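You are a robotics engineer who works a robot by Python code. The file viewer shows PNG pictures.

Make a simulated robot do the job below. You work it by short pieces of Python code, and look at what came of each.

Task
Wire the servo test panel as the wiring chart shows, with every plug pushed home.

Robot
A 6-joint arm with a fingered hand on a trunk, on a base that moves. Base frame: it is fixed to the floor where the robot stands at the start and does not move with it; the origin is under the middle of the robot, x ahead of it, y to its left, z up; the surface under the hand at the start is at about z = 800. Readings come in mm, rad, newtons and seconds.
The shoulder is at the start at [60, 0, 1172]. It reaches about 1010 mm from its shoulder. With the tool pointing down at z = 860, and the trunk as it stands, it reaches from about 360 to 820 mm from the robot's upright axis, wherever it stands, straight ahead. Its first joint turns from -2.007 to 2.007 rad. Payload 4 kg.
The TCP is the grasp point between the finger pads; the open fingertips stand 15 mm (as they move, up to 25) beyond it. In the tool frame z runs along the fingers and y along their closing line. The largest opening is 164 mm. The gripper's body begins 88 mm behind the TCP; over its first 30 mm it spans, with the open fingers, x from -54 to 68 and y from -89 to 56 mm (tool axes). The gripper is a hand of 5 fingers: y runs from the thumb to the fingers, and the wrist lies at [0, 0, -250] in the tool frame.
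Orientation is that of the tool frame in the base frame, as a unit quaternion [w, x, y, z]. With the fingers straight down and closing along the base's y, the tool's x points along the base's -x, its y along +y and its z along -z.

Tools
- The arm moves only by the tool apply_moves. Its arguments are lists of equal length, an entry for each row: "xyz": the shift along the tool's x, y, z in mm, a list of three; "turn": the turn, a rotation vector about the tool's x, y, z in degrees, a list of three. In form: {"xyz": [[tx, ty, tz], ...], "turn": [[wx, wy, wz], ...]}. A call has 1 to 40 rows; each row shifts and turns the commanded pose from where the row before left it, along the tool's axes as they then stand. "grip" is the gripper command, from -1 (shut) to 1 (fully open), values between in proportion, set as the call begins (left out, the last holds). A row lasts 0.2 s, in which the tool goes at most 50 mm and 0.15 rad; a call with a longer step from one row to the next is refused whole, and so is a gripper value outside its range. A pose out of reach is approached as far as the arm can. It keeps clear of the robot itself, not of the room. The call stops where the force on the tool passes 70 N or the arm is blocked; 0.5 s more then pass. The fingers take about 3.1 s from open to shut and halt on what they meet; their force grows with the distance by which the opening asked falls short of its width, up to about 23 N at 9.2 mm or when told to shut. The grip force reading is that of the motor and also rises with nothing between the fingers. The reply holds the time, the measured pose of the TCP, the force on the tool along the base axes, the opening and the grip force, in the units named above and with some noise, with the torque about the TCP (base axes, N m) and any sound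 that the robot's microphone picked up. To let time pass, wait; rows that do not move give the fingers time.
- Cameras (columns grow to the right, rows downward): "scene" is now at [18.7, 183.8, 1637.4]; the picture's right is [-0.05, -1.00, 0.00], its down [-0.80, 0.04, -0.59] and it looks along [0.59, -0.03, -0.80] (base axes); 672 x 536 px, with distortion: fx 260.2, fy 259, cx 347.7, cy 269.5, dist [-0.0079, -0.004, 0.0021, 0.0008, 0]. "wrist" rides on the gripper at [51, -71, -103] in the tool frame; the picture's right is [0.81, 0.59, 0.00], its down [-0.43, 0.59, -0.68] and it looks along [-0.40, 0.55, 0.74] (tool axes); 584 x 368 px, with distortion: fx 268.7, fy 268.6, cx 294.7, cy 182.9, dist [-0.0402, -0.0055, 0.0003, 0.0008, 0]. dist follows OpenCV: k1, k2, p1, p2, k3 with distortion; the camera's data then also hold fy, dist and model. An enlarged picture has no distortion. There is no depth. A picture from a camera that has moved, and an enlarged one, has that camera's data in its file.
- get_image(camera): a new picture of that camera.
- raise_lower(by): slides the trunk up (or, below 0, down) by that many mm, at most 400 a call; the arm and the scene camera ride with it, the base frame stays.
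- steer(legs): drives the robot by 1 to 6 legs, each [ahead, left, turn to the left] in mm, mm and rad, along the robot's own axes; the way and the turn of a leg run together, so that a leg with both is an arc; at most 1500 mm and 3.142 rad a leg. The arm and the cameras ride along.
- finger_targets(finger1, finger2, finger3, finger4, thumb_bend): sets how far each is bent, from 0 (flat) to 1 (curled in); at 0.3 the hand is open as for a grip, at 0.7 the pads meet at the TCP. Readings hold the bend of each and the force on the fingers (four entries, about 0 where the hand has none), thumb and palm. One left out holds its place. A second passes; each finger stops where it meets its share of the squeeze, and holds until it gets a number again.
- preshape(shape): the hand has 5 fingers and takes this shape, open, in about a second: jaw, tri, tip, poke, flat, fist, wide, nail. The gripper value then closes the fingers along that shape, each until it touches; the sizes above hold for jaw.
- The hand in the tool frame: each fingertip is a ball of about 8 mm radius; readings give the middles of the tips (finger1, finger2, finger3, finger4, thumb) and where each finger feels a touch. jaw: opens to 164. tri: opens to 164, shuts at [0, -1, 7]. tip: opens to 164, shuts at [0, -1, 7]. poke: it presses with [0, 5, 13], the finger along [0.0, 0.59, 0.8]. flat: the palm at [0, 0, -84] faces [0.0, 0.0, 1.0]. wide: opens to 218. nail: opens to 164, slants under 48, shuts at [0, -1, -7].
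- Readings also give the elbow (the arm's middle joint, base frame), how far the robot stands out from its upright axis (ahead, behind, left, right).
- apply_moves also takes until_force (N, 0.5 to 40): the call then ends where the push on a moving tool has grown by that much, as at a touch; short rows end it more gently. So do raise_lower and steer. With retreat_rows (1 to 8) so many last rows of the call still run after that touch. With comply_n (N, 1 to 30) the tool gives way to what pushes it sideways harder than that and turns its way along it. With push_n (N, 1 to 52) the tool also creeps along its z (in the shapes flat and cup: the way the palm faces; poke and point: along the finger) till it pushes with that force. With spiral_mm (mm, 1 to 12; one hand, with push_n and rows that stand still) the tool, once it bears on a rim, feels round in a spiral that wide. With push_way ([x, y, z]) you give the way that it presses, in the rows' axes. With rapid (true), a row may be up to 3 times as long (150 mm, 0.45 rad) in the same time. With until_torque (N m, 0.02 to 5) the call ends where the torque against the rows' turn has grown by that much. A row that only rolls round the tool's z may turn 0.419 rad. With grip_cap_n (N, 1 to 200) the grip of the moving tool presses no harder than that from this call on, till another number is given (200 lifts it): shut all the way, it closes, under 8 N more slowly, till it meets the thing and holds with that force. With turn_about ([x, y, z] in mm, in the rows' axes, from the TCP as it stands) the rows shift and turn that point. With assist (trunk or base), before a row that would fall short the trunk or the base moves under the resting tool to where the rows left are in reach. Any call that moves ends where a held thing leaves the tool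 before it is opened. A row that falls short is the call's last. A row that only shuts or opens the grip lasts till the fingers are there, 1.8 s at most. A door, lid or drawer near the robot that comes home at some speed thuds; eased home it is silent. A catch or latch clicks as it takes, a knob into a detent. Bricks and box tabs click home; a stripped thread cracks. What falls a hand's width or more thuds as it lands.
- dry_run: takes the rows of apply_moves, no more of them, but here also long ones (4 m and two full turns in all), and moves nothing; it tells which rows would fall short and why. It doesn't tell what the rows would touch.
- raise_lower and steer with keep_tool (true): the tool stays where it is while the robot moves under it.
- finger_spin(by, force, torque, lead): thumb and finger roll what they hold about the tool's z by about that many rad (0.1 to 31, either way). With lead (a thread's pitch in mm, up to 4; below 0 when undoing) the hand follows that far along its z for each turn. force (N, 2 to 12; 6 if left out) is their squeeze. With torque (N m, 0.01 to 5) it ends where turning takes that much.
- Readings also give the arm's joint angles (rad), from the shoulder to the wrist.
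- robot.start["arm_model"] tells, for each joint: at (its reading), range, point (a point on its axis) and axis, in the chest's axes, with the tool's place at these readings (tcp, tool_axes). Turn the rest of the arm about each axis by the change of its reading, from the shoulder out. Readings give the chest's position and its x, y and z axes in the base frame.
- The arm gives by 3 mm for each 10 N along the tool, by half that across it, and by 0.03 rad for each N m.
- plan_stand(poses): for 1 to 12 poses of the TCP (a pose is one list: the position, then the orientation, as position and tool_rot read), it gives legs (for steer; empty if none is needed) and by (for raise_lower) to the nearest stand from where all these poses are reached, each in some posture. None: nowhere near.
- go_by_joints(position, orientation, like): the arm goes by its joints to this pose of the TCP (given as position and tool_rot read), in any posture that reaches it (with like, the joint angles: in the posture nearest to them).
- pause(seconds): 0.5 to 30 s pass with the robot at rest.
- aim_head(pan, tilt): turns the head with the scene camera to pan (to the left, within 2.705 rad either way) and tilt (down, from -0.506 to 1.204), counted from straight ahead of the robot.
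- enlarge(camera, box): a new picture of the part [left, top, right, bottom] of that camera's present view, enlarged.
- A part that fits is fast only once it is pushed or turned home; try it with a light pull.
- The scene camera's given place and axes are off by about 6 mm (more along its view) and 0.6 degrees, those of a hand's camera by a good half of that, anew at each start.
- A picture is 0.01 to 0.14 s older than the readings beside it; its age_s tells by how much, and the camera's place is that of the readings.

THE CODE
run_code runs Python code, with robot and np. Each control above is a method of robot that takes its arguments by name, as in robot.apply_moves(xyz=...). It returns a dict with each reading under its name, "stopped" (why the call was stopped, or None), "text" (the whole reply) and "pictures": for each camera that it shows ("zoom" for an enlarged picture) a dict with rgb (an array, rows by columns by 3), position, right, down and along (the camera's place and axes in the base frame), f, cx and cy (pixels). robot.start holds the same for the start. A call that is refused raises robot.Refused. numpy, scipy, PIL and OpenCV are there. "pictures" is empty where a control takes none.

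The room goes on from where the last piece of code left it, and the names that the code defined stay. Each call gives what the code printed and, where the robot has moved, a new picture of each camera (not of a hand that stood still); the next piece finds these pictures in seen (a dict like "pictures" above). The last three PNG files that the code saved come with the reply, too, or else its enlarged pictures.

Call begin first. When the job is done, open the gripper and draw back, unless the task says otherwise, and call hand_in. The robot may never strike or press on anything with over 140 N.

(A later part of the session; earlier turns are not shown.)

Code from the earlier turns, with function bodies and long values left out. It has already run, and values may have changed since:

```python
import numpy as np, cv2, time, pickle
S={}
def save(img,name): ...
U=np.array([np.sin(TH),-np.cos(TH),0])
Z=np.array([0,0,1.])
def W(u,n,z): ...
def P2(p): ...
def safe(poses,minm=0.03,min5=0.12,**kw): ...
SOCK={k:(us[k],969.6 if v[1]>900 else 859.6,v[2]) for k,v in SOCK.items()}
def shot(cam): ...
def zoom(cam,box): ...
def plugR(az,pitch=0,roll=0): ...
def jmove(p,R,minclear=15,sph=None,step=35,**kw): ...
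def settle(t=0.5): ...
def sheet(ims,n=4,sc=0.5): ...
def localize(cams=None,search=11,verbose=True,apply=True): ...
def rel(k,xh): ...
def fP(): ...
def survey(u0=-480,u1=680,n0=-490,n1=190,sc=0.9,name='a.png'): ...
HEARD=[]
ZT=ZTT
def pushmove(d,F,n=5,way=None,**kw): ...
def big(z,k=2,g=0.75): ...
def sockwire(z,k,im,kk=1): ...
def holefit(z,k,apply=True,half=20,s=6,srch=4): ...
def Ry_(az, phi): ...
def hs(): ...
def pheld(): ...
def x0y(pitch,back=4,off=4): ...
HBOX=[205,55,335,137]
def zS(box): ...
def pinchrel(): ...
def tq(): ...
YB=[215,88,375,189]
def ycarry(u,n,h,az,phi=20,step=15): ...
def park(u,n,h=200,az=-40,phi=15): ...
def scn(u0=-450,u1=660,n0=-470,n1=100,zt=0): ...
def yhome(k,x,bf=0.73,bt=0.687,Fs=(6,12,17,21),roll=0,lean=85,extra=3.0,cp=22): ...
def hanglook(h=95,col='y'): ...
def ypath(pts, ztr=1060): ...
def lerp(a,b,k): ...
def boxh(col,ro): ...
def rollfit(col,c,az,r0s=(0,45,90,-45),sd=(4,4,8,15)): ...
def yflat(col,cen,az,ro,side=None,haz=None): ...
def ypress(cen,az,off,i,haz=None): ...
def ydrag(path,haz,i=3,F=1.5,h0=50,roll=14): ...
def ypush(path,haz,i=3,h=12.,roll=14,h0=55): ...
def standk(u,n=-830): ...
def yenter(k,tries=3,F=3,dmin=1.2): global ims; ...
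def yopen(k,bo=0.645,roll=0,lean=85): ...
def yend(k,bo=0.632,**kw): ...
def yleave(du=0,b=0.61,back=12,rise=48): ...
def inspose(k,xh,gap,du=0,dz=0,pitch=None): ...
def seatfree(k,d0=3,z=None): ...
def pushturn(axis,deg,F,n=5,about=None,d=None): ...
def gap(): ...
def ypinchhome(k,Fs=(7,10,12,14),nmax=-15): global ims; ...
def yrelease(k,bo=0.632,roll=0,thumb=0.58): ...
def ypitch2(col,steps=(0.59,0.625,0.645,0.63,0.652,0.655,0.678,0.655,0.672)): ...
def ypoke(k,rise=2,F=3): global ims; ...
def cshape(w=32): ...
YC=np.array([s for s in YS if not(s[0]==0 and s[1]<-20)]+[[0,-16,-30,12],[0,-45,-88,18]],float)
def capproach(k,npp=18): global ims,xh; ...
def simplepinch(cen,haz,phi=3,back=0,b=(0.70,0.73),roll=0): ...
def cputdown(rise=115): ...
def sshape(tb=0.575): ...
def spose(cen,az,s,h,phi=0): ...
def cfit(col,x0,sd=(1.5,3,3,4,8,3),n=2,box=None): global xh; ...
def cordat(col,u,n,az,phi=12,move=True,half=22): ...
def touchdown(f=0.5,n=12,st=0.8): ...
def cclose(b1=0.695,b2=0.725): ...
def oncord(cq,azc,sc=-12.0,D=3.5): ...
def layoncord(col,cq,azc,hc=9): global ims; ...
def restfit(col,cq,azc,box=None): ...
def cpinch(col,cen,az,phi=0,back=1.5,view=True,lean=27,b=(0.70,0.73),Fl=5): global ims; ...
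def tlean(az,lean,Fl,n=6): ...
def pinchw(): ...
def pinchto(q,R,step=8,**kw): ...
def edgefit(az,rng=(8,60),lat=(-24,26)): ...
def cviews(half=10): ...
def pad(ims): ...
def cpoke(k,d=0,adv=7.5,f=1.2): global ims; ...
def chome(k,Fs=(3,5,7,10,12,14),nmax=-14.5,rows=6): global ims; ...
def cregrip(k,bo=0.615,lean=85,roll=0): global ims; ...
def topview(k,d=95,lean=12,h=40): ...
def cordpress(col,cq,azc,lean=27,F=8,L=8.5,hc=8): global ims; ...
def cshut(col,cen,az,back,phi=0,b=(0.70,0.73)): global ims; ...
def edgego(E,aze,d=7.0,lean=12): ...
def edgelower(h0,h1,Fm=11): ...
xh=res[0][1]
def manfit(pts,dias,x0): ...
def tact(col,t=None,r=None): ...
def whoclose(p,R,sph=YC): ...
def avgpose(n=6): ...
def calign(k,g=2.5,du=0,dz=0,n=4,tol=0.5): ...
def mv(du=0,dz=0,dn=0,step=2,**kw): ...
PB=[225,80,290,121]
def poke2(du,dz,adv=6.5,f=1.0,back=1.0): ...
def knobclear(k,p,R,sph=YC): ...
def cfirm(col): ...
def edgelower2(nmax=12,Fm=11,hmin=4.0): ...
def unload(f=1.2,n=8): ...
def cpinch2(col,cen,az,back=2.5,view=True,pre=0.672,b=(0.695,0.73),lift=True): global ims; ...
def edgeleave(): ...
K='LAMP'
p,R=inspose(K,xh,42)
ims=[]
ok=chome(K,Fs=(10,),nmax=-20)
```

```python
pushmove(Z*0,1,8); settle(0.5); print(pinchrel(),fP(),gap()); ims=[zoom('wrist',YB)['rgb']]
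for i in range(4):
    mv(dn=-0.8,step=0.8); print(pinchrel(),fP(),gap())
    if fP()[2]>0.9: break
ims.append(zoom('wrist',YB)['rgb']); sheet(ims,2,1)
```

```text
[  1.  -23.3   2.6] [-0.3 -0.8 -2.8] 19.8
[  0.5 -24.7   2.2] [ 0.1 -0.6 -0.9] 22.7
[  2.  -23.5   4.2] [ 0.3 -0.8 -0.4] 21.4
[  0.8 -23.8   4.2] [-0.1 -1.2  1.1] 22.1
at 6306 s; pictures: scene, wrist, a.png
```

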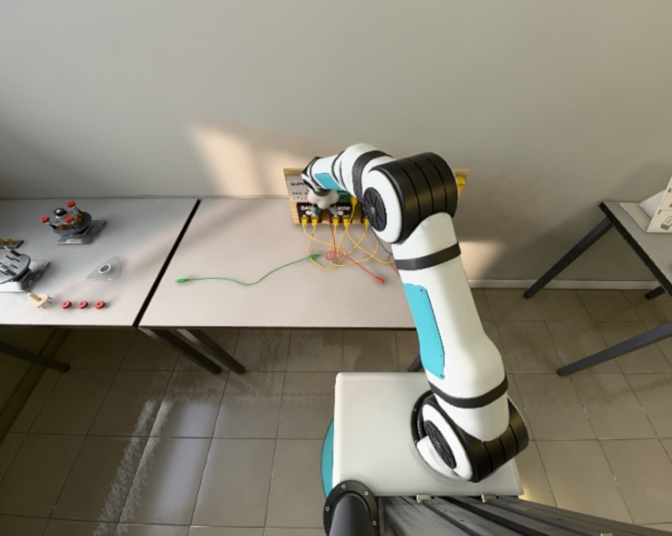

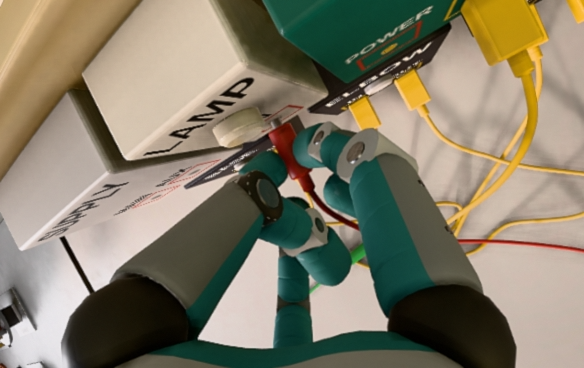

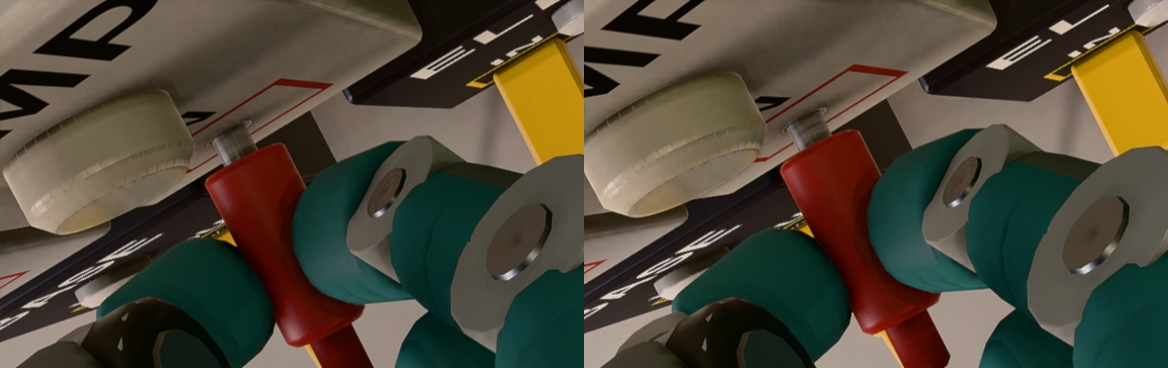

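```python
pushmove(-Z*1.5-U*0.3,4,6); settle(0.5); print(pinchrel(),fP())
ims=[]; S['deep']=False
x=cregrip(K); print(x); ims.append(shot('wrist')['rgb']); sheet(ims,2,1)
```

```text
[  1.  -22.5   1.6] [ 0.1  0.7 -3.3]
open [0.0, 0.0, 0.1, 0.0, 0.0, 0.1] [ 0.3 -0.   0.3]
None [  0.7 -38.7   1.1] [0.3 0.2 0.3] [0.0, 0.0, 0.0, 0.0, 0.0, 0.0]
loc ['POWER'] du,dn,dz,dth [3.207 1.743 0.016 0.   ] sd [0.26 1.36 0.7 ] res 0.0
hole apparent -2.5,0.1 score 35,39 -> du -2.5 dn 0.1 dz 0.0
seat [ 4.  -2.9  4.5  0.  -0.2 -0.1] -39.0 of 9.0
[ 3.995 -2.895  4.493  0.001 -0.221 -0.066]
at 6326 s; pictures: scene, wrist, a.png
```

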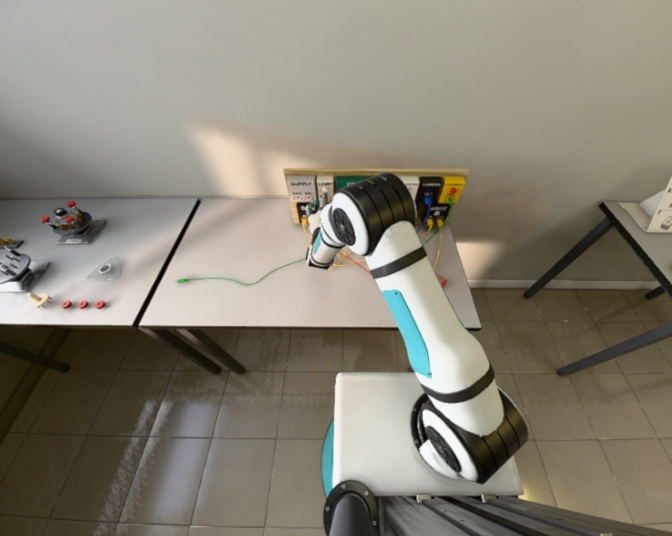

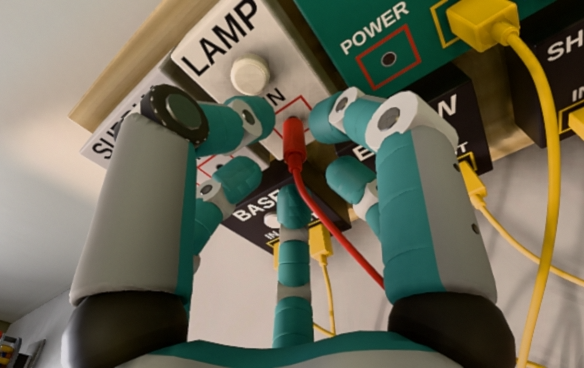

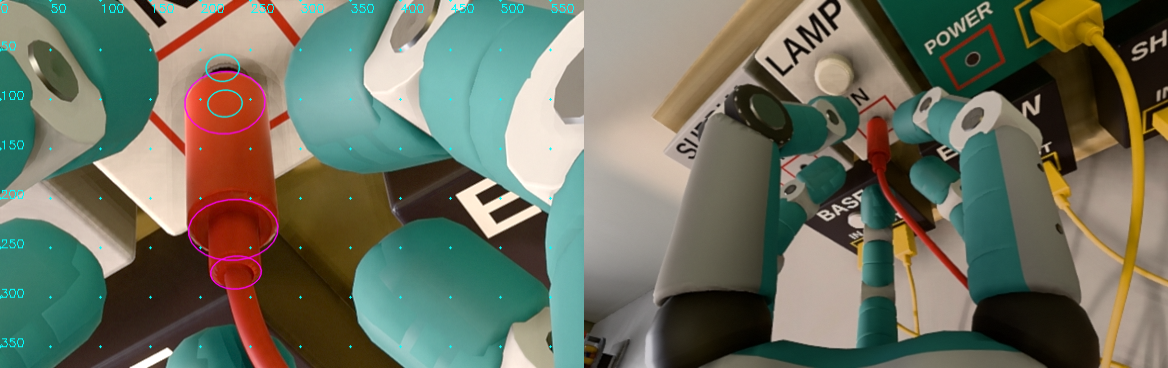

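```python
ims=[]; S['dzs']=-0.8; ok=yhome(K,x,extra=5.0,bt=0.70); print(ok,HEARD[-2:]); sheet(ims,2,1)
```

```text
[ -1.4 -38.6  -0.7]
b[0.7, 0.68, 0.68, 0.68, 0.69] f[5.4, 3.2, 6.5, 0.1, 0.0] tips[[8.9, -4.0, 5.6], [7.1, 8.3, 7.2], [-6.0, 8.9, 7.2], [-11.4, -2.4, 7.1], [-0.5, -7.8, 6.2]] touch[[-3.7, 2.3, 3.1], [-4.2, -3.0, 0.6], [1.7, -4.6, 0.0], None, None] [ 0.5  0.6 -2.3] [ 68. -30. -20.]
6 [ 1.3  1.6 -7.2] [ 76. -80. -31.] [ -1.  -39.2  -1.1] [10.2, 4.5, 4.7, 7.1, 9.0, 0.0]
12 [  1.4   1.4 -11.3] [ 42. -40.  14.] [ -1.2 -38.7  -0.7] [11.4, 5.3, 5.2, 7.7, 8.6, 0.1]
HEARD 6335.6 snap
17 [  2.1   1.9 -16. ] [ 61. -90.   1.] [ -0.6 -34.3   0.7] [13.4, 6.0, 5.5, 8.4, 8.8, 0.1]
home [  1.8   2.  -13.9] [ -0.1 -34.2   0.8]
True [(5990.3, 'snap'), (6335.6, 'snap')]
at 6338 s; pictures: scene, wrist, a.png
```

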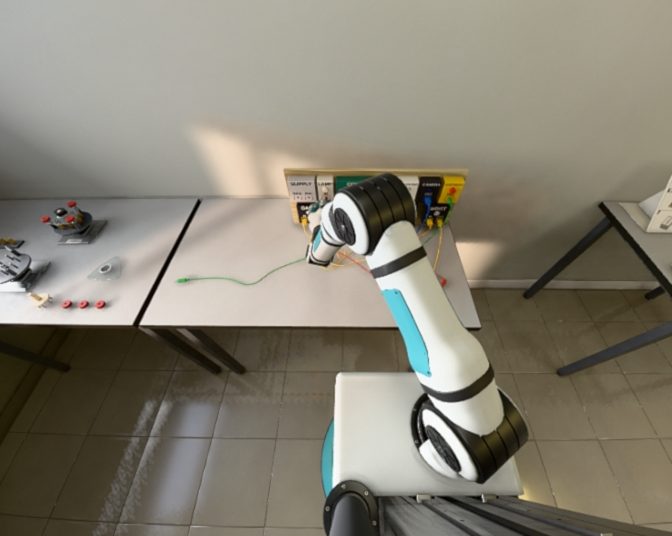

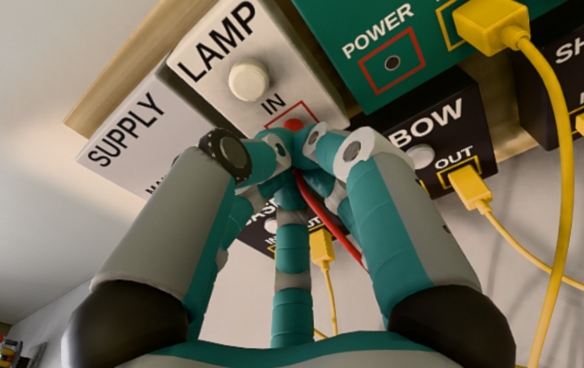

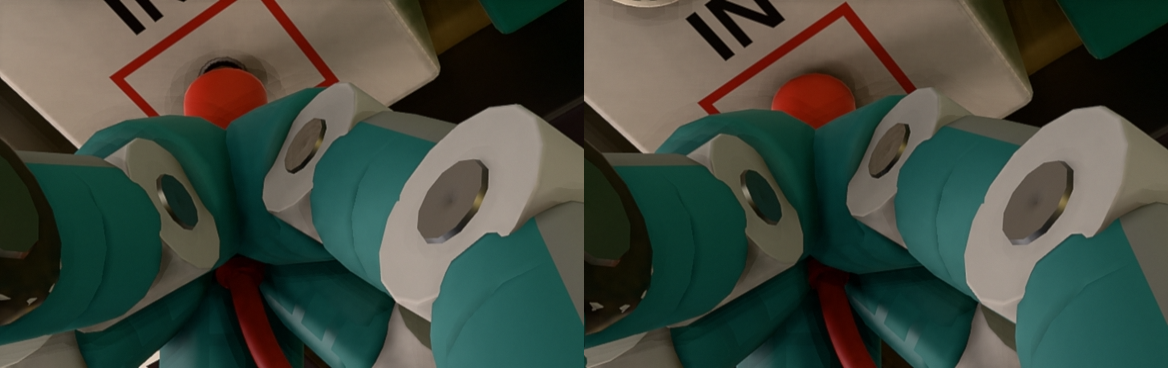

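```python
ims=[]; x=yopen(K); print(x); ims.append(S['ov']); ims.append(shot('wrist')['rgb']); sheet(ims,2,1)
print(yleave(du=0))
park(300,-330,230,-60,10); cshape(32)
park(560,-380,260,-60,10)
survey(-480,680,-490,-30,1.0,'b.png')
```

```text
open [0.0, 0.1, 0.0, 0.1, 0.1, 0.1] [ 0.2 -0.2 -0.2]
hole apparent -0.9,-0.4 score 50,54 -> du -0.7 dn -0.5 dz -0.1
seat [ 9.6 -1.1  5.9  0.   0.1 -0.5] -30.8 of 9.0
[ 9.586 -1.148  5.865  0.001  0.128 -0.455]
True
b[0.64, 0.68, 0.68, 0.64, 1.0] f[0.1, 0.1, 0.0, 0.0, 0.0] tips[[19.0, -6.2, 6.3], [13.6, 19.7, -8.2], [-14.2, 18.7, -8.2], [-20.8, -5.4, 7.1], [0.4, 28.7, -40.2]] touch[None, None, None, None, None]
at 6373 s; pictures: scene, wrist, a.png, b.png
```

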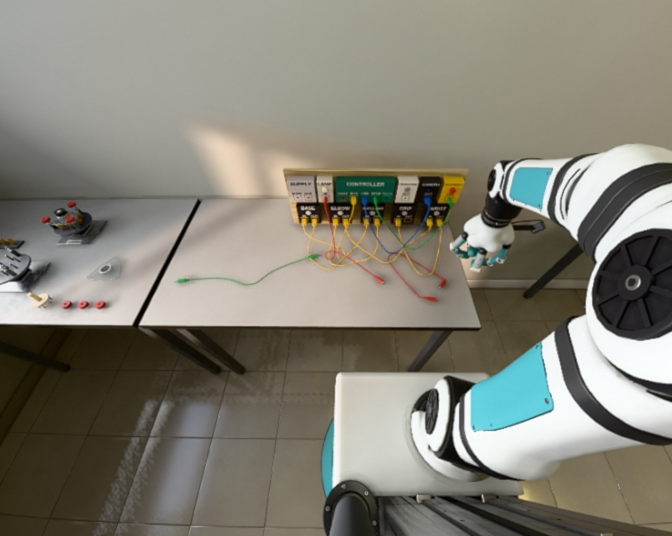

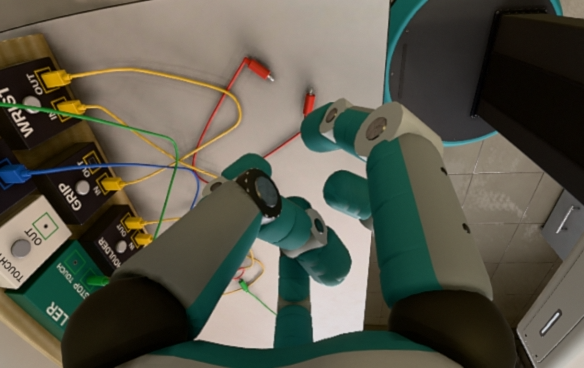

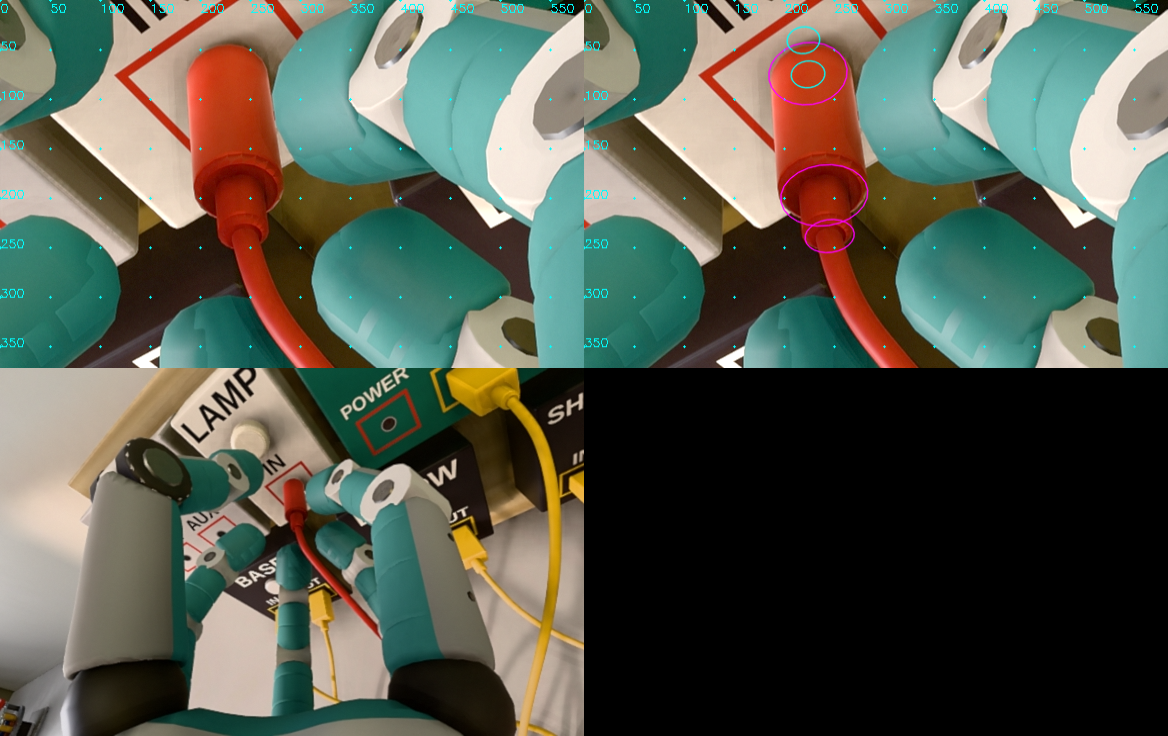

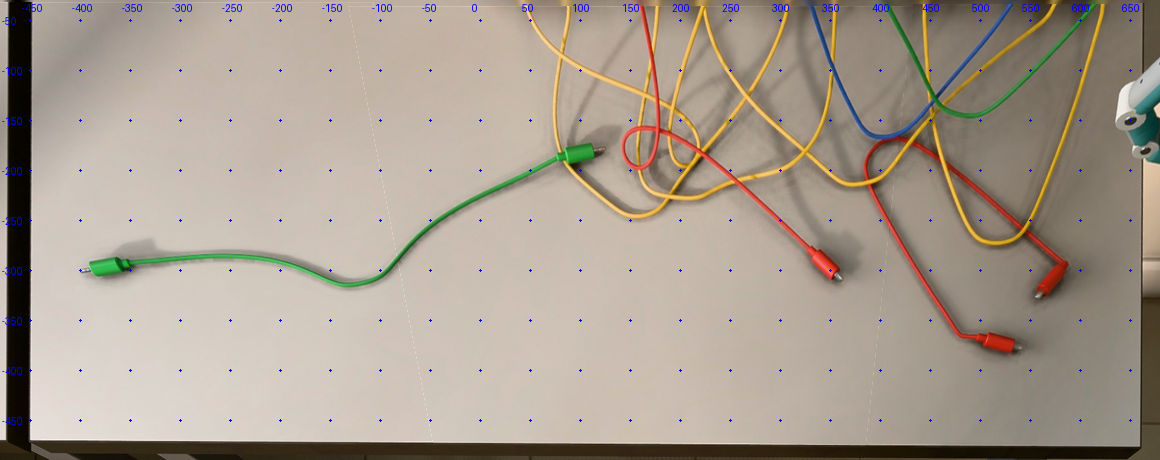

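```python
K='AUX'; col='r'
park(345,-330,170,-135,10)
ims=[]; ok=cpinch2('r',W(345,-294,ZT+6.5),-137,back=2.5); print(ok); sheet(ims,2,1)
```

```text
table pose [ 337.8 -292.1 -133.9] 3.2 [ 337.8 -292.2 -133.6    0.1] -45.3
pre [[-6.5, -13.5, 14.7], [-6.4, 15.1, 13.9]]
down [[-6.2, -13.6, 8.9], [-7.0, 14.1, 9.3]] [2.1, 0.0, 0.0, 0.4, 0.1, 0.1] [-0.4  3.  -0.2]
shut [[-7.0, -12.3, 10.0], [-6.6, 11.0, 10.8]] [-2.1  4.6  0.8] [6.5, 0.0, 0.0, 5.6, 0.0, 0.0] 23.3
shut [[-7.8, -10.8, 10.8], [-8.8, 12.2, 10.3]] [ 1.3  3.5 -1.1] [7.1, 0.0, 0.1, 7.5, 0.0, 0.0] 23.0
b[0.68, 0.68, 0.68, 0.67, 1.0] f[5.8, 0.0, 0.0, 6.1, 0.1] tips[[10.8, -1.8, 7.0], [13.4, 19.2, -7.0], [-14.2, 18.7, -8.2], [-12.2, -1.3, 8.1], [-0.5, 27.8, -39.7]] touch[[-4.7, -0.1, 2.7], None, None, [6.1, -0.4, 0.8], None] 23.0
xh [-0.2 -7.4 12.2  0.   4.7 -0. ] -19.5 [[-6.0, -11.0, 4.8], [-28.1, -13.6, 17.0], [-27.7, 14.0, 18.2], [-6.4, 12.0, 3.6], [-39.3, 0.3, 48.9]]
True
at 6403 s; pictures: scene, wrist, a.png
```

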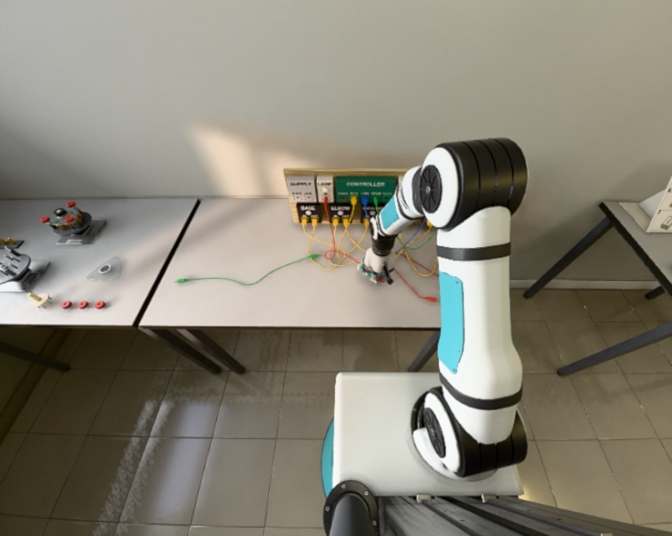

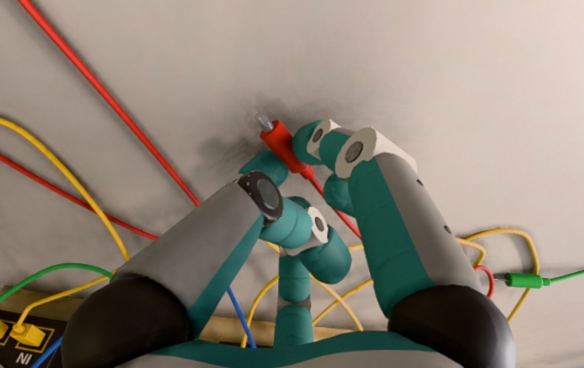

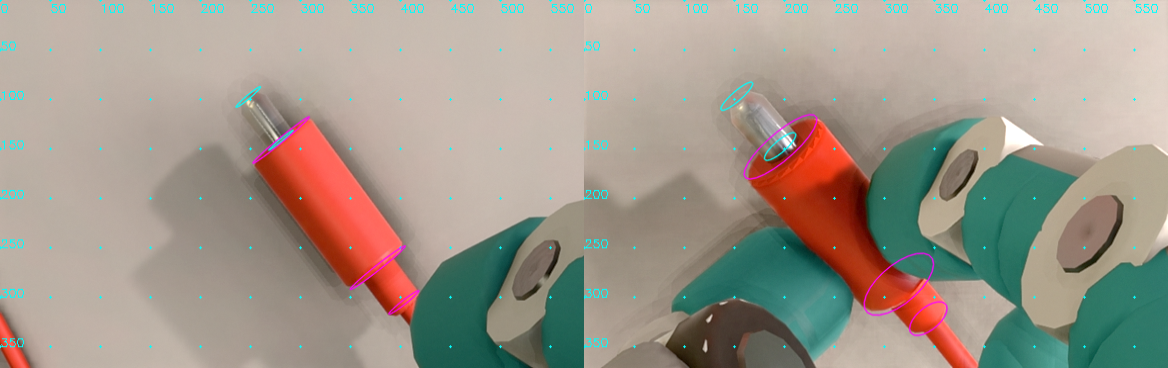

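```python
def lowpath(L,h=26,f=1.5):
    for (u,n,az,ln) in L:
        r=pinchto(W(u,n,ZT+h),Ry_(az,ln),step=5,until_force=f); settle(0.5); print(r['stopped'],P2(pinchw()).round(),fP(),S['r']['finger forces'],gap())
        if not pheld(): raise Exception('lost')
        if r['stopped']: return False
    return True
lowpath([(300,-345,-150,5),(250,-390,-165,8),(195,-415,-176,10)])
save(scn(0,450,-470,-30,150),'a.png')
```

```text
None [ 299. -345.  825.] [ 0.3 -0.8  0.2] [5.8, 0.1, 0.0, 6.0, 0.0, 0.0] 23.0
None [ 251. -389.  829.] [-0.1 -0.4  0. ] [5.8, 0.0, 0.0, 6.0, 0.0, 0.0] 23.0
None [ 194. -415.  824.] [-0.2 -0.   0.1] [5.8, 0.0, 0.0, 6.0, 0.0, 0.2] 23.0
at 6414 s; pictures: scene, wrist, a.png
```

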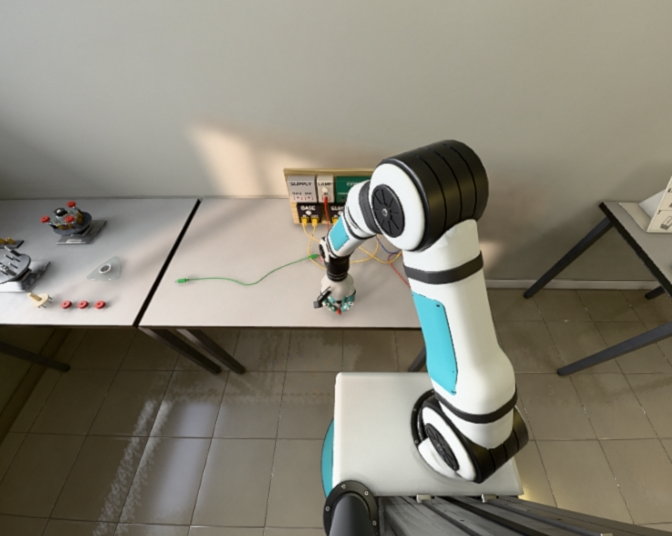

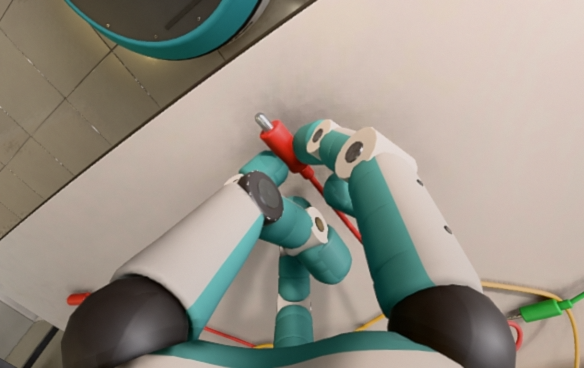

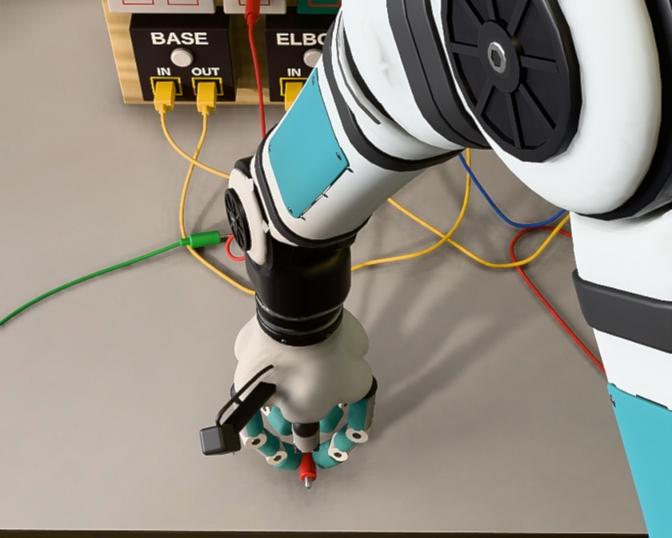

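```python
lowpath([(165,-432,-180,12),(150,-447,-180,14)],h=24,f=1.2)
save(scn(0,350,-470,-30,150),'b.png')
E,aze=edgefit(180); ims=[S['ov'],cfit(col,xh,sd=(1.5,2,2,4,6,3),box=YB)]; sheet(ims,2,1)
```

```text
None [ 167. -433.  823.] [ 0.2  0.1 -0.2] [5.7, 0.1, 0.0, 5.9, 0.0, 0.0] 23.0
None [ 149. -447.  825.] [-0.1 -0.1  0.2] [5.7, 0.0, 0.1, 6.0, 0.1, 0.0] 23.0
edge [ 148.7 -468.7  799.7] az 180.5 13 25
xh [-0.3 -7.4 12.7  1.1  6.3  0. ] -26.4 [[-6.4, -11.0, 5.0], [-28.8, -13.2, 16.7], [-27.9, 14.4, 17.9], [-6.3, 12.0, 3.9], [-40.3, 0.2, 47.8]]
at 6418 s; pictures: scene, wrist, b.png, a.png
```

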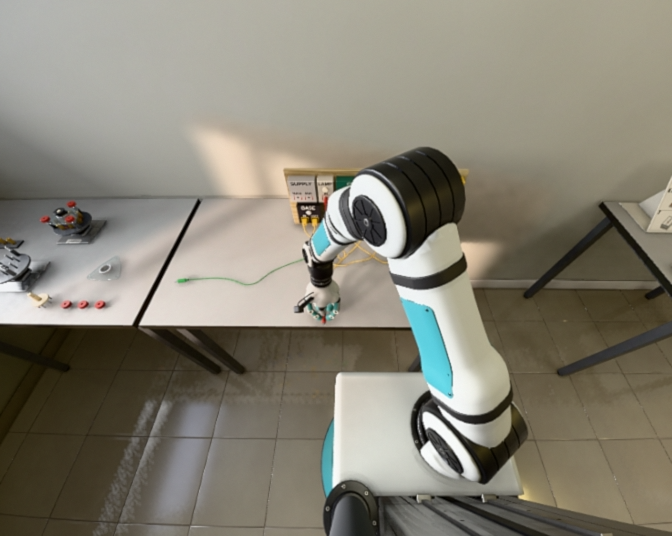

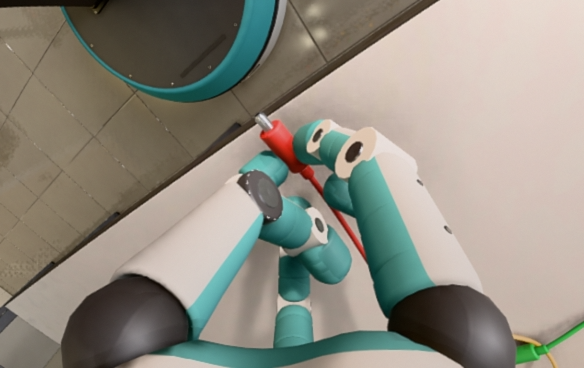

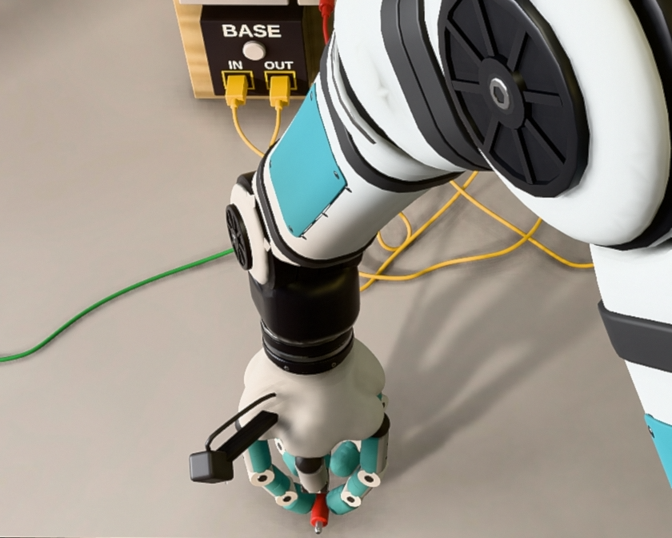

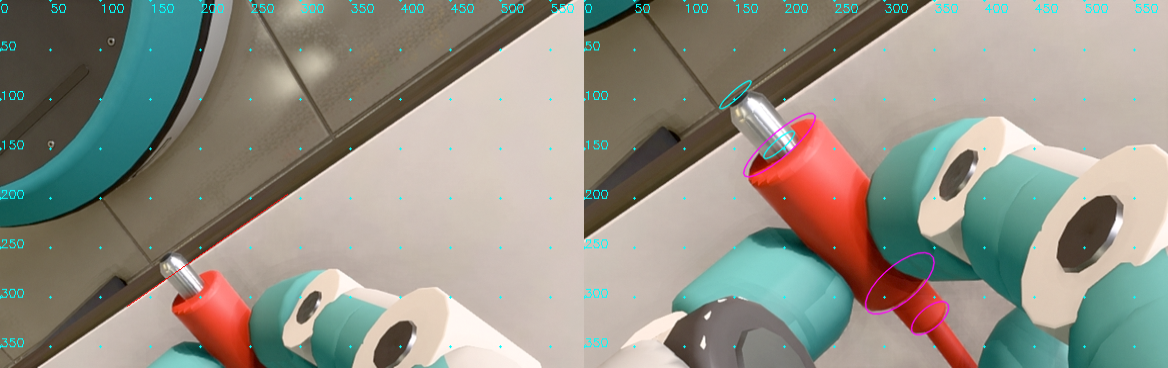

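```python
a=plugR(aze)[:,0]
r=pinchto(E+a*8+Z*20,Ry_(aze-xh[3],15),step=3,until_force=1.2); settle(0.5); print(r['stopped'],fP(),gap())
if not r['stopped']:
    edgego(E,aze,d=8.0,lean=15); edgelower2(9)
ims=[zoom('wrist',YB)['rgb']]; sheet(ims,2,1); print(hs())
```

```text
None [ 0.1 -0.   0.5] 23.0
at 7.9 13.9 [0.4 0.1 0.2] 23.0
8.0 14.0 [-0.1 -0.1  0. ] [5.7, 0.0, 0.0, 5.9] 23.0
8.4 11.5 [-0.1  0.7 -0.1] [6.1, 0.0, 0.0, 6.3] 23.0
8.7 10.9 [-0.3  2.4 -0.3] [6.9, 0.1, 0.0, 6.7] 23.0
8.7 10.9 [-0.5  2.3 -0.1] [6.9, 0.1, 0.1, 6.7] 23.0
9.0 9.9 [-0.4  5.  -1.1] [8.1, 0.1, 0.0, 7.5] 23.3
9.1 10.9 [-0.5  6.1 -1.6] [8.5, 0.0, 0.0, 7.6] 22.7
9.5 9.4 [-0.8  7.2 -1.7] [9.1, 0.0, 0.0, 7.9] 22.7
9.2 8.9 [-0.6  7.7 -2.2] [9.3, 0.0, 0.1, 8.2] 22.7
10.5 9.7 [-0.8  6.8 -2. ] [9.2, 0.1, 0.0, 8.0] 22.6
b[0.68, 0.68, 0.68, 0.67, 1.0] f[9.2, 0.1, 0.0, 8.0, 0.0] tips[[11.0, -3.8, 6.9], [13.4, 19.2, -7.0], [-14.2, 18.7, -8.2], [-11.6, -3.7, 7.9], [-0.6, 27.8, -40.3]] touch[[-4.7, 0.8, 1.6], None, None, [5.1, 0.6, 1.3], None]
at 6433 s; pictures: scene, wrist, a.png
```

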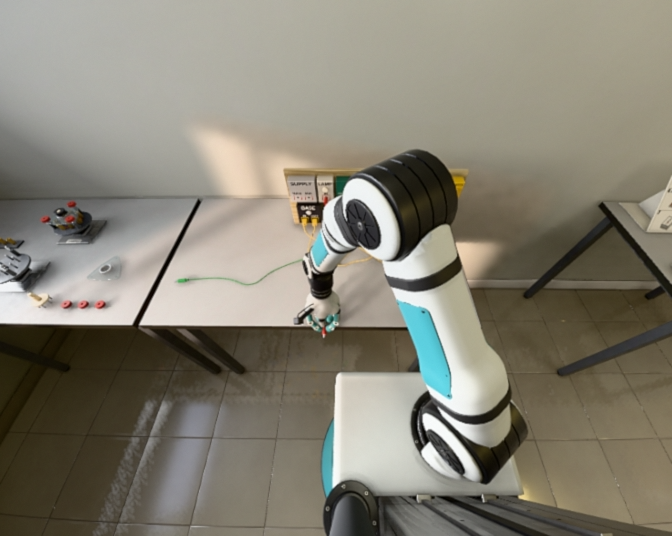

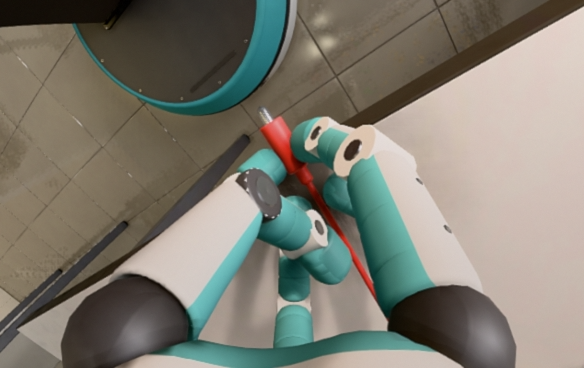

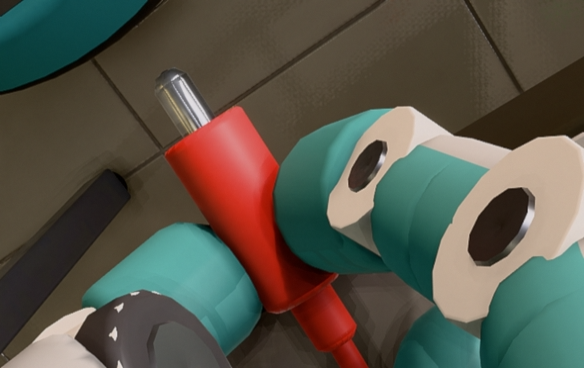

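```python
edgelower2(3); ims=[zoom('wrist',YB)['rgb']]
ims.append(cfit(col,x0y(42,7,2.5),sd=(1.5,2,2,5,8,3),box=YB,n=2)); sheet(ims,2,1)
```

```text
11.5 6.3 [ 0.3  6.3 -3. ] [8.4, 0.0, 0.1, 7.8] 22.6
11.8 5.7 [-1.1  6.3 -3.3] [9.0, 0.0, 0.1, 7.8] 22.6
11.9 6.9 [-0.3  5.6 -3.6] [9.0, 0.0, 0.0, 7.7] 22.4
xh [-0.4 -7.8 14.3  1.2 47.2  0. ] -26.6 [[-7.8, -11.0, 2.2], [-34.2, -13.1, -5.4], [-34.2, 14.5, -4.2], [-7.2, 11.3, 1.3], [-64.2, 1.5, 10.9]]
at 6437 s; pictures: scene, wrist, a.png
```

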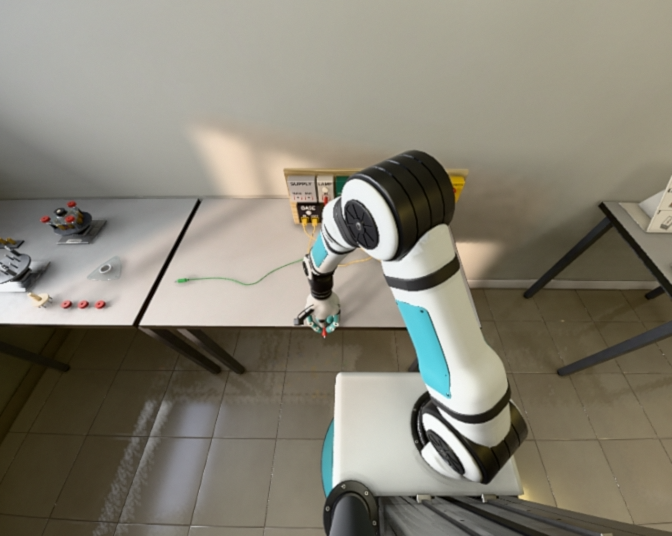

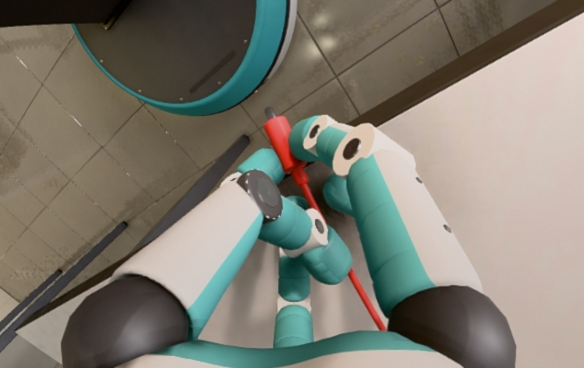

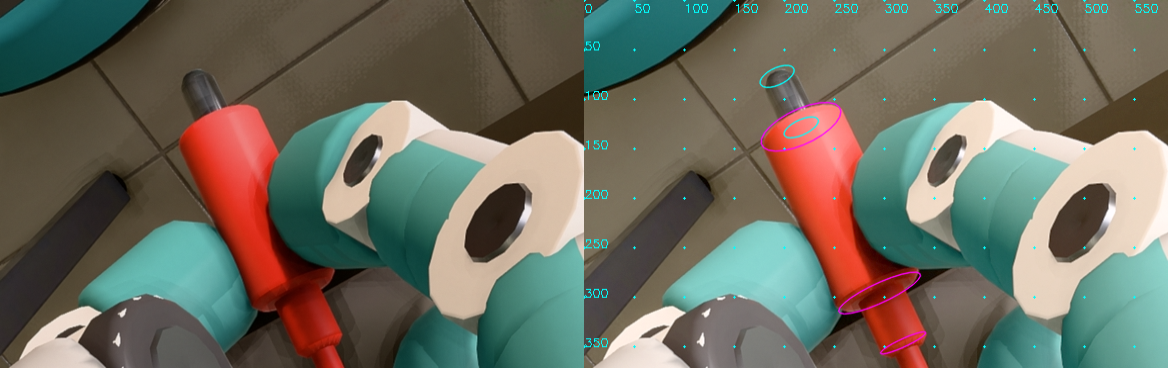

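```python
edgeleave()
ims=[cfit(col,x0y(40,7,2.5),sd=(1.5,2,2,5,8,3),box=YB,n=2)]
S['np']=0; S['roll']=0; S['dzs']=0
ycarry(135,-385,95,205,phi=30,step=12); print(gap())
ycarry(115,-330,135,255,phi=36,step=12); print(gap())
standk(360,-830)
ycarry(95,-270,165,305,phi=38,step=12); print(gap())
ycarry(80,-200,175,338,phi=38,step=12); print(gap())
ims.append(cfit(col,xh,sd=(1.5,2,2,4,6,3),box=YB,n=2))
p,R=inspose(K,xh,42); jmove(p,R,sph=YC,step=8,minclear=5); settle(0.6); print(S['r']['joint angles'],gap())
try: localize()
except Exception as e: print(e)
ims.append(cfit(col,xh,sd=(1.5,2,2,4,6,3),box=YB,n=2)); print(rel(K,xh)); sheet(ims,2,1)
```

```text
b[0.68, 0.68, 0.68, 0.67, 1.0] f[5.4, 0.1, 0.0, 5.5, 0.0] tips[[11.5, -2.6, 7.1], [13.4, 19.2, -7.0], [-14.2, 18.7, -8.2], [-11.7, -2.3, 8.4], [-0.6, 27.8, -40.3]] touch[[-5.9, 0.6, 2.7], None, None, [4.4, 1.0, 1.3], None] 23.2 [ 0.1  0.1 -0.3]
xh [-0.3 -6.8 13.7  1.4 35.2 -0. ] -33.1 [[-7.5, -11.6, 3.0], [-33.5, -12.9, 2.0], [-33.1, 14.7, 3.2], [-6.4, 11.6, 1.8], [-59.4, 1.8, 24.2]]
carry [ 134. -385.  896.] [-0.4 -0.  -0. ] [5.4, 0.1, 0.0, 5.4, 0.0, 0.1] [-0.586, 0.766, 0.0, 1.539, 0.082, 1.354, 0.113]
23.2
Traceback (most recent call last):
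  File "code474", line 5, in <module>
    ycarry(115,-330,135,255,phi=36,step=12); print(gap())
    ~~~~~~^^^^^^^^^^^^^^^^^^^^^^^^^^^^^^^^^
  File "code252", line 4, in ycarry
    R=Ry_(az,phi); p=W(u,n,ZT+h); r=jmove(p,R,sph=YH,step=step,minclear=8); settle(0.5); print('carry',P2(S['p']).round(0),fP(),S['r']['finger forces'],S['r']['joint angles'])
                                    ~~~~~^^^^^^^^^^^^^^^^^^^^^^^^^^^^^^^^^
  File "code45", line 23, in jmove
    ps,Rs=jpath(np.array(p,float),R,step); cl=min(clear(a,b,PINCH if sph is None else sph) for a,b in zip(ps,Rs))
          ~~~~~^^^^^^^^^^^^^^^^^^^^^^^^^^
  File "code45", line 14, in jpath
    if m<0.03: raise Exception(f'limit {q1}')
               ^^^^^^^^^^^^^^^^^^^^^^^^^^^^^^
Exception: limit [-0.746  0.862  0.     1.295 -0.318  1.536 -0.46 ]
at 6445 s; pictures: scene, wrist, 7885_zoom.png
```

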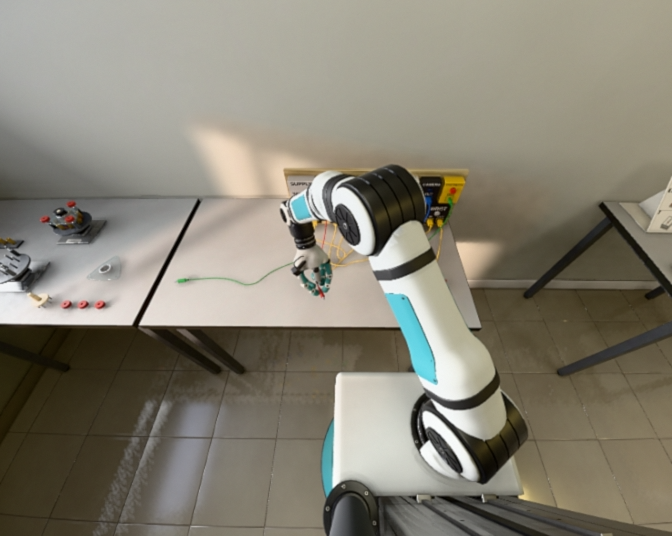

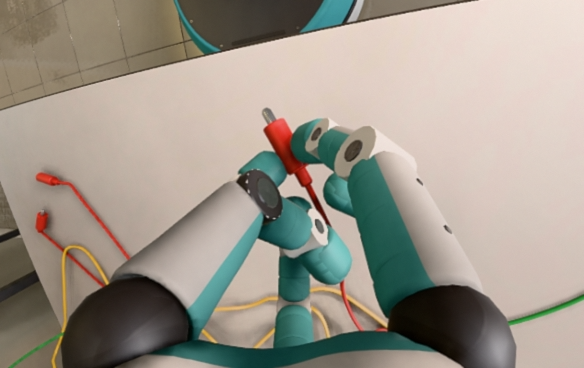

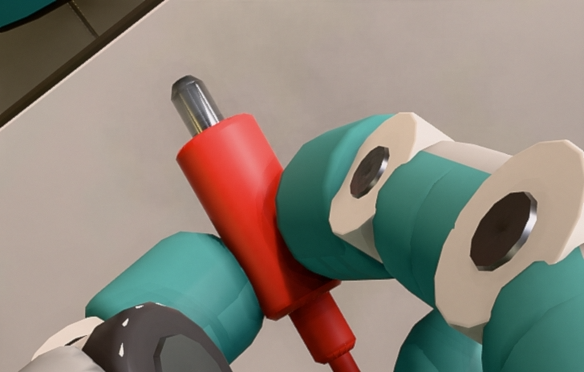

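```python
standk(345,-820)
ycarry(120,-335,135,255,phi=24,step=12); print(gap())
ycarry(97,-272,165,305,phi=30,step=12); print(gap())
ycarry(80,-200,175,338,phi=35,step=12); print(gap())
ims=[cfit(col,xh,sd=(1.5,2,2,4,6,3),box=YB,n=2)]
p,R=inspose(K,xh,42); jmove(p,R,sph=YC,step=8,minclear=5); settle(0.6); print(S['r']['joint angles'],gap())
try: localize()
except Exception as e: print(e)
ims.append(cfit(col,xh,sd=(1.5,2,2,4,6,3),box=YB,n=2)); print(rel(K,xh)); sheet(ims,2,1)
```

```text
stand None [ 343.64 -817.12    0.   1129.4 ]
carry [ 122. -334.  934.] [-0.  -0.3 -0.1] [5.4, 0.0, 0.1, 5.5, 0.0, 0.1] [-0.62, 0.569, 0.0, 1.735, -0.283, 1.18, -0.532]
23.2
carry [  94. -271.  964.] [0.1 0.  0.3] [5.4, 0.0, 0.0, 5.5, 0.0, 0.1] [-0.703, 0.518, 0.0, 1.765, -0.632, 1.009, -1.091]
23.2
carry [  79. -202.  975.] [ 0.  -0.2 -0. ] [5.3, 0.1, 0.0, 5.5, 0.0, 0.0] [-0.639, 0.485, 0.0, 1.815, -0.857, 0.686, -1.482]
23.2
xh [-0.1 -6.8 13.4  0.7 32.7 -0. ] -36.3 [[-7.1, -11.5, 3.0], [-33.1, -13.1, 3.1], [-33.0, 14.5, 4.4], [-6.4, 11.7, 1.8], [-58.2, 1.2, 26.5]]
[-0.485, 0.592, 0.0, 1.623, -0.595, 0.489, -2.173] 23.2
no frames
xh [-0.3 -6.7 13.7  0.1 32.3 -0. ] -36.6 [[-7.0, -11.8, 3.4], [-33.0, -13.7, 3.7], [-33.2, 13.9, 5.0], [-6.6, 11.4, 2.2], [-58.0, 0.4, 27.3]]
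[  2.08  -0.99 -40.03]
at 6458 s; pictures: scene, wrist, a.png
```

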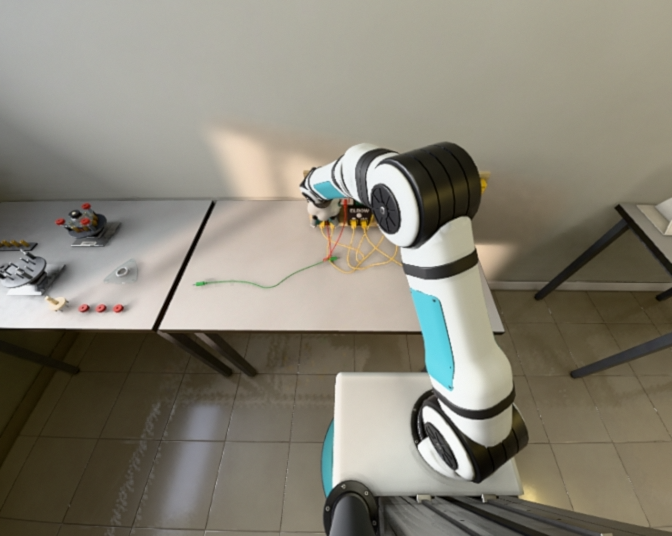

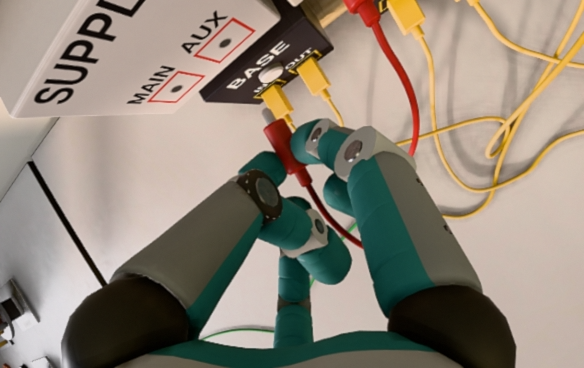

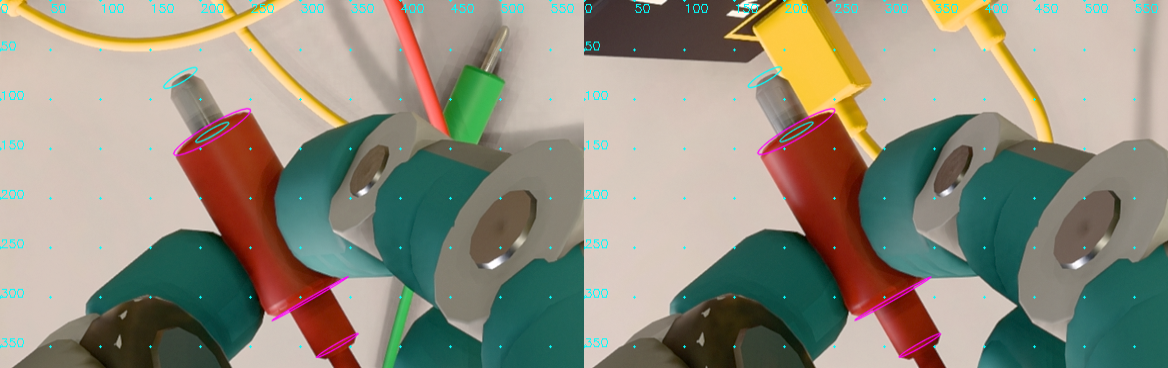

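```python
localize(search=20); localize()
c=shot('wrist'); im=big(c,2)
for k in ['MAIN','AUX','LAMP','BASE_IN','BASE_OUT']: im=sockwire(c,k,im,2)
save(im,'a.png'); print(rel(K,xh))
```

```text
no frames
no frames
[  2.08  -0.99 -40.03]
at 6458 s; pictures: a.png
```

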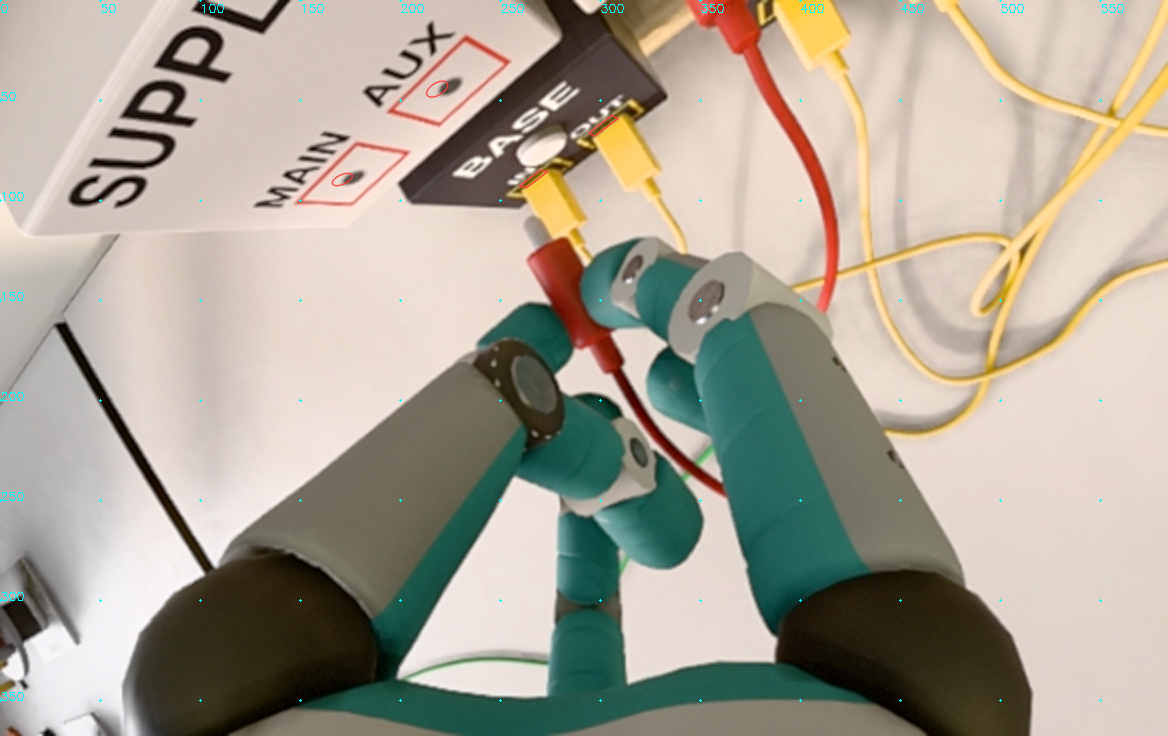

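```python
def capproach(du=1.0,dz=2.2):
    global ims
    safe([inspose(K,xh,28),inspose(K,xh,15)],step=6,until_force=2.5); settle(0.6); print(fP(),gap())
    ok=holefit(zS(HBOX),K,srch=9,half=25); ok=holefit(zS(HBOX),K); ims=[cfit(SOCK[K][2],xh,sd=(1,1.5,1.5,3,4,3),box=YB,n=2)]; print(rel(K,xh))
    if not ok: ims+=cviews(); return False
    e=rel(K,xh); mv(du-e[0],dz-e[1],-8-e[2],step=3,until_force=2); holefit(zS(HBOX),K,srch=6,half=22); e1=rel(K,xh); print(e1)
    d=np.array([(du-e1[0])*0.8,(dz-e1[1])*0.5]); mv(d[0],d[1],3.5,step=2,until_force=2); holefit(zS(HBOX),K,srch=6,half=22); print(rel(K,xh),fP())
    ims+=cviews(); return True
capproach(); sheet(pad(ims),2,1)
```

```text
[-0.3  0.1 -0.2] 23.2
hole apparent 1.2,-2.5 score 79,94 -> du 2.2 dn -0.8 dz -0.0
hole apparent 0.0,-0.1 score 105,96 -> du 0.0 dn -0.0 dz -0.0
xh [-0.2 -6.9 13.7 -0.5 30.5 -0. ] -34.9 [[-6.9, -11.8, 3.6], [-32.9, -13.9, 4.7], [-33.3, 13.7, 5.9], [-6.7, 11.4, 2.3], [-57.3, -0.1, 29.0]]
[ -2.4    0.9  -13.88]
hole apparent -0.3,-0.7 score 88,94 -> du -0.0 dn -0.2 dz -0.0
[ 1.67  2.65 -8.49]
hole apparent -1.0,-0.5 score 85,76 -> du -0.8 dn -0.1 dz -0.0
[ 1.55  2.85 -4.89] [-0.3  0.  -0.1]
at 6464 s; pictures: scene, wrist, a.png
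```

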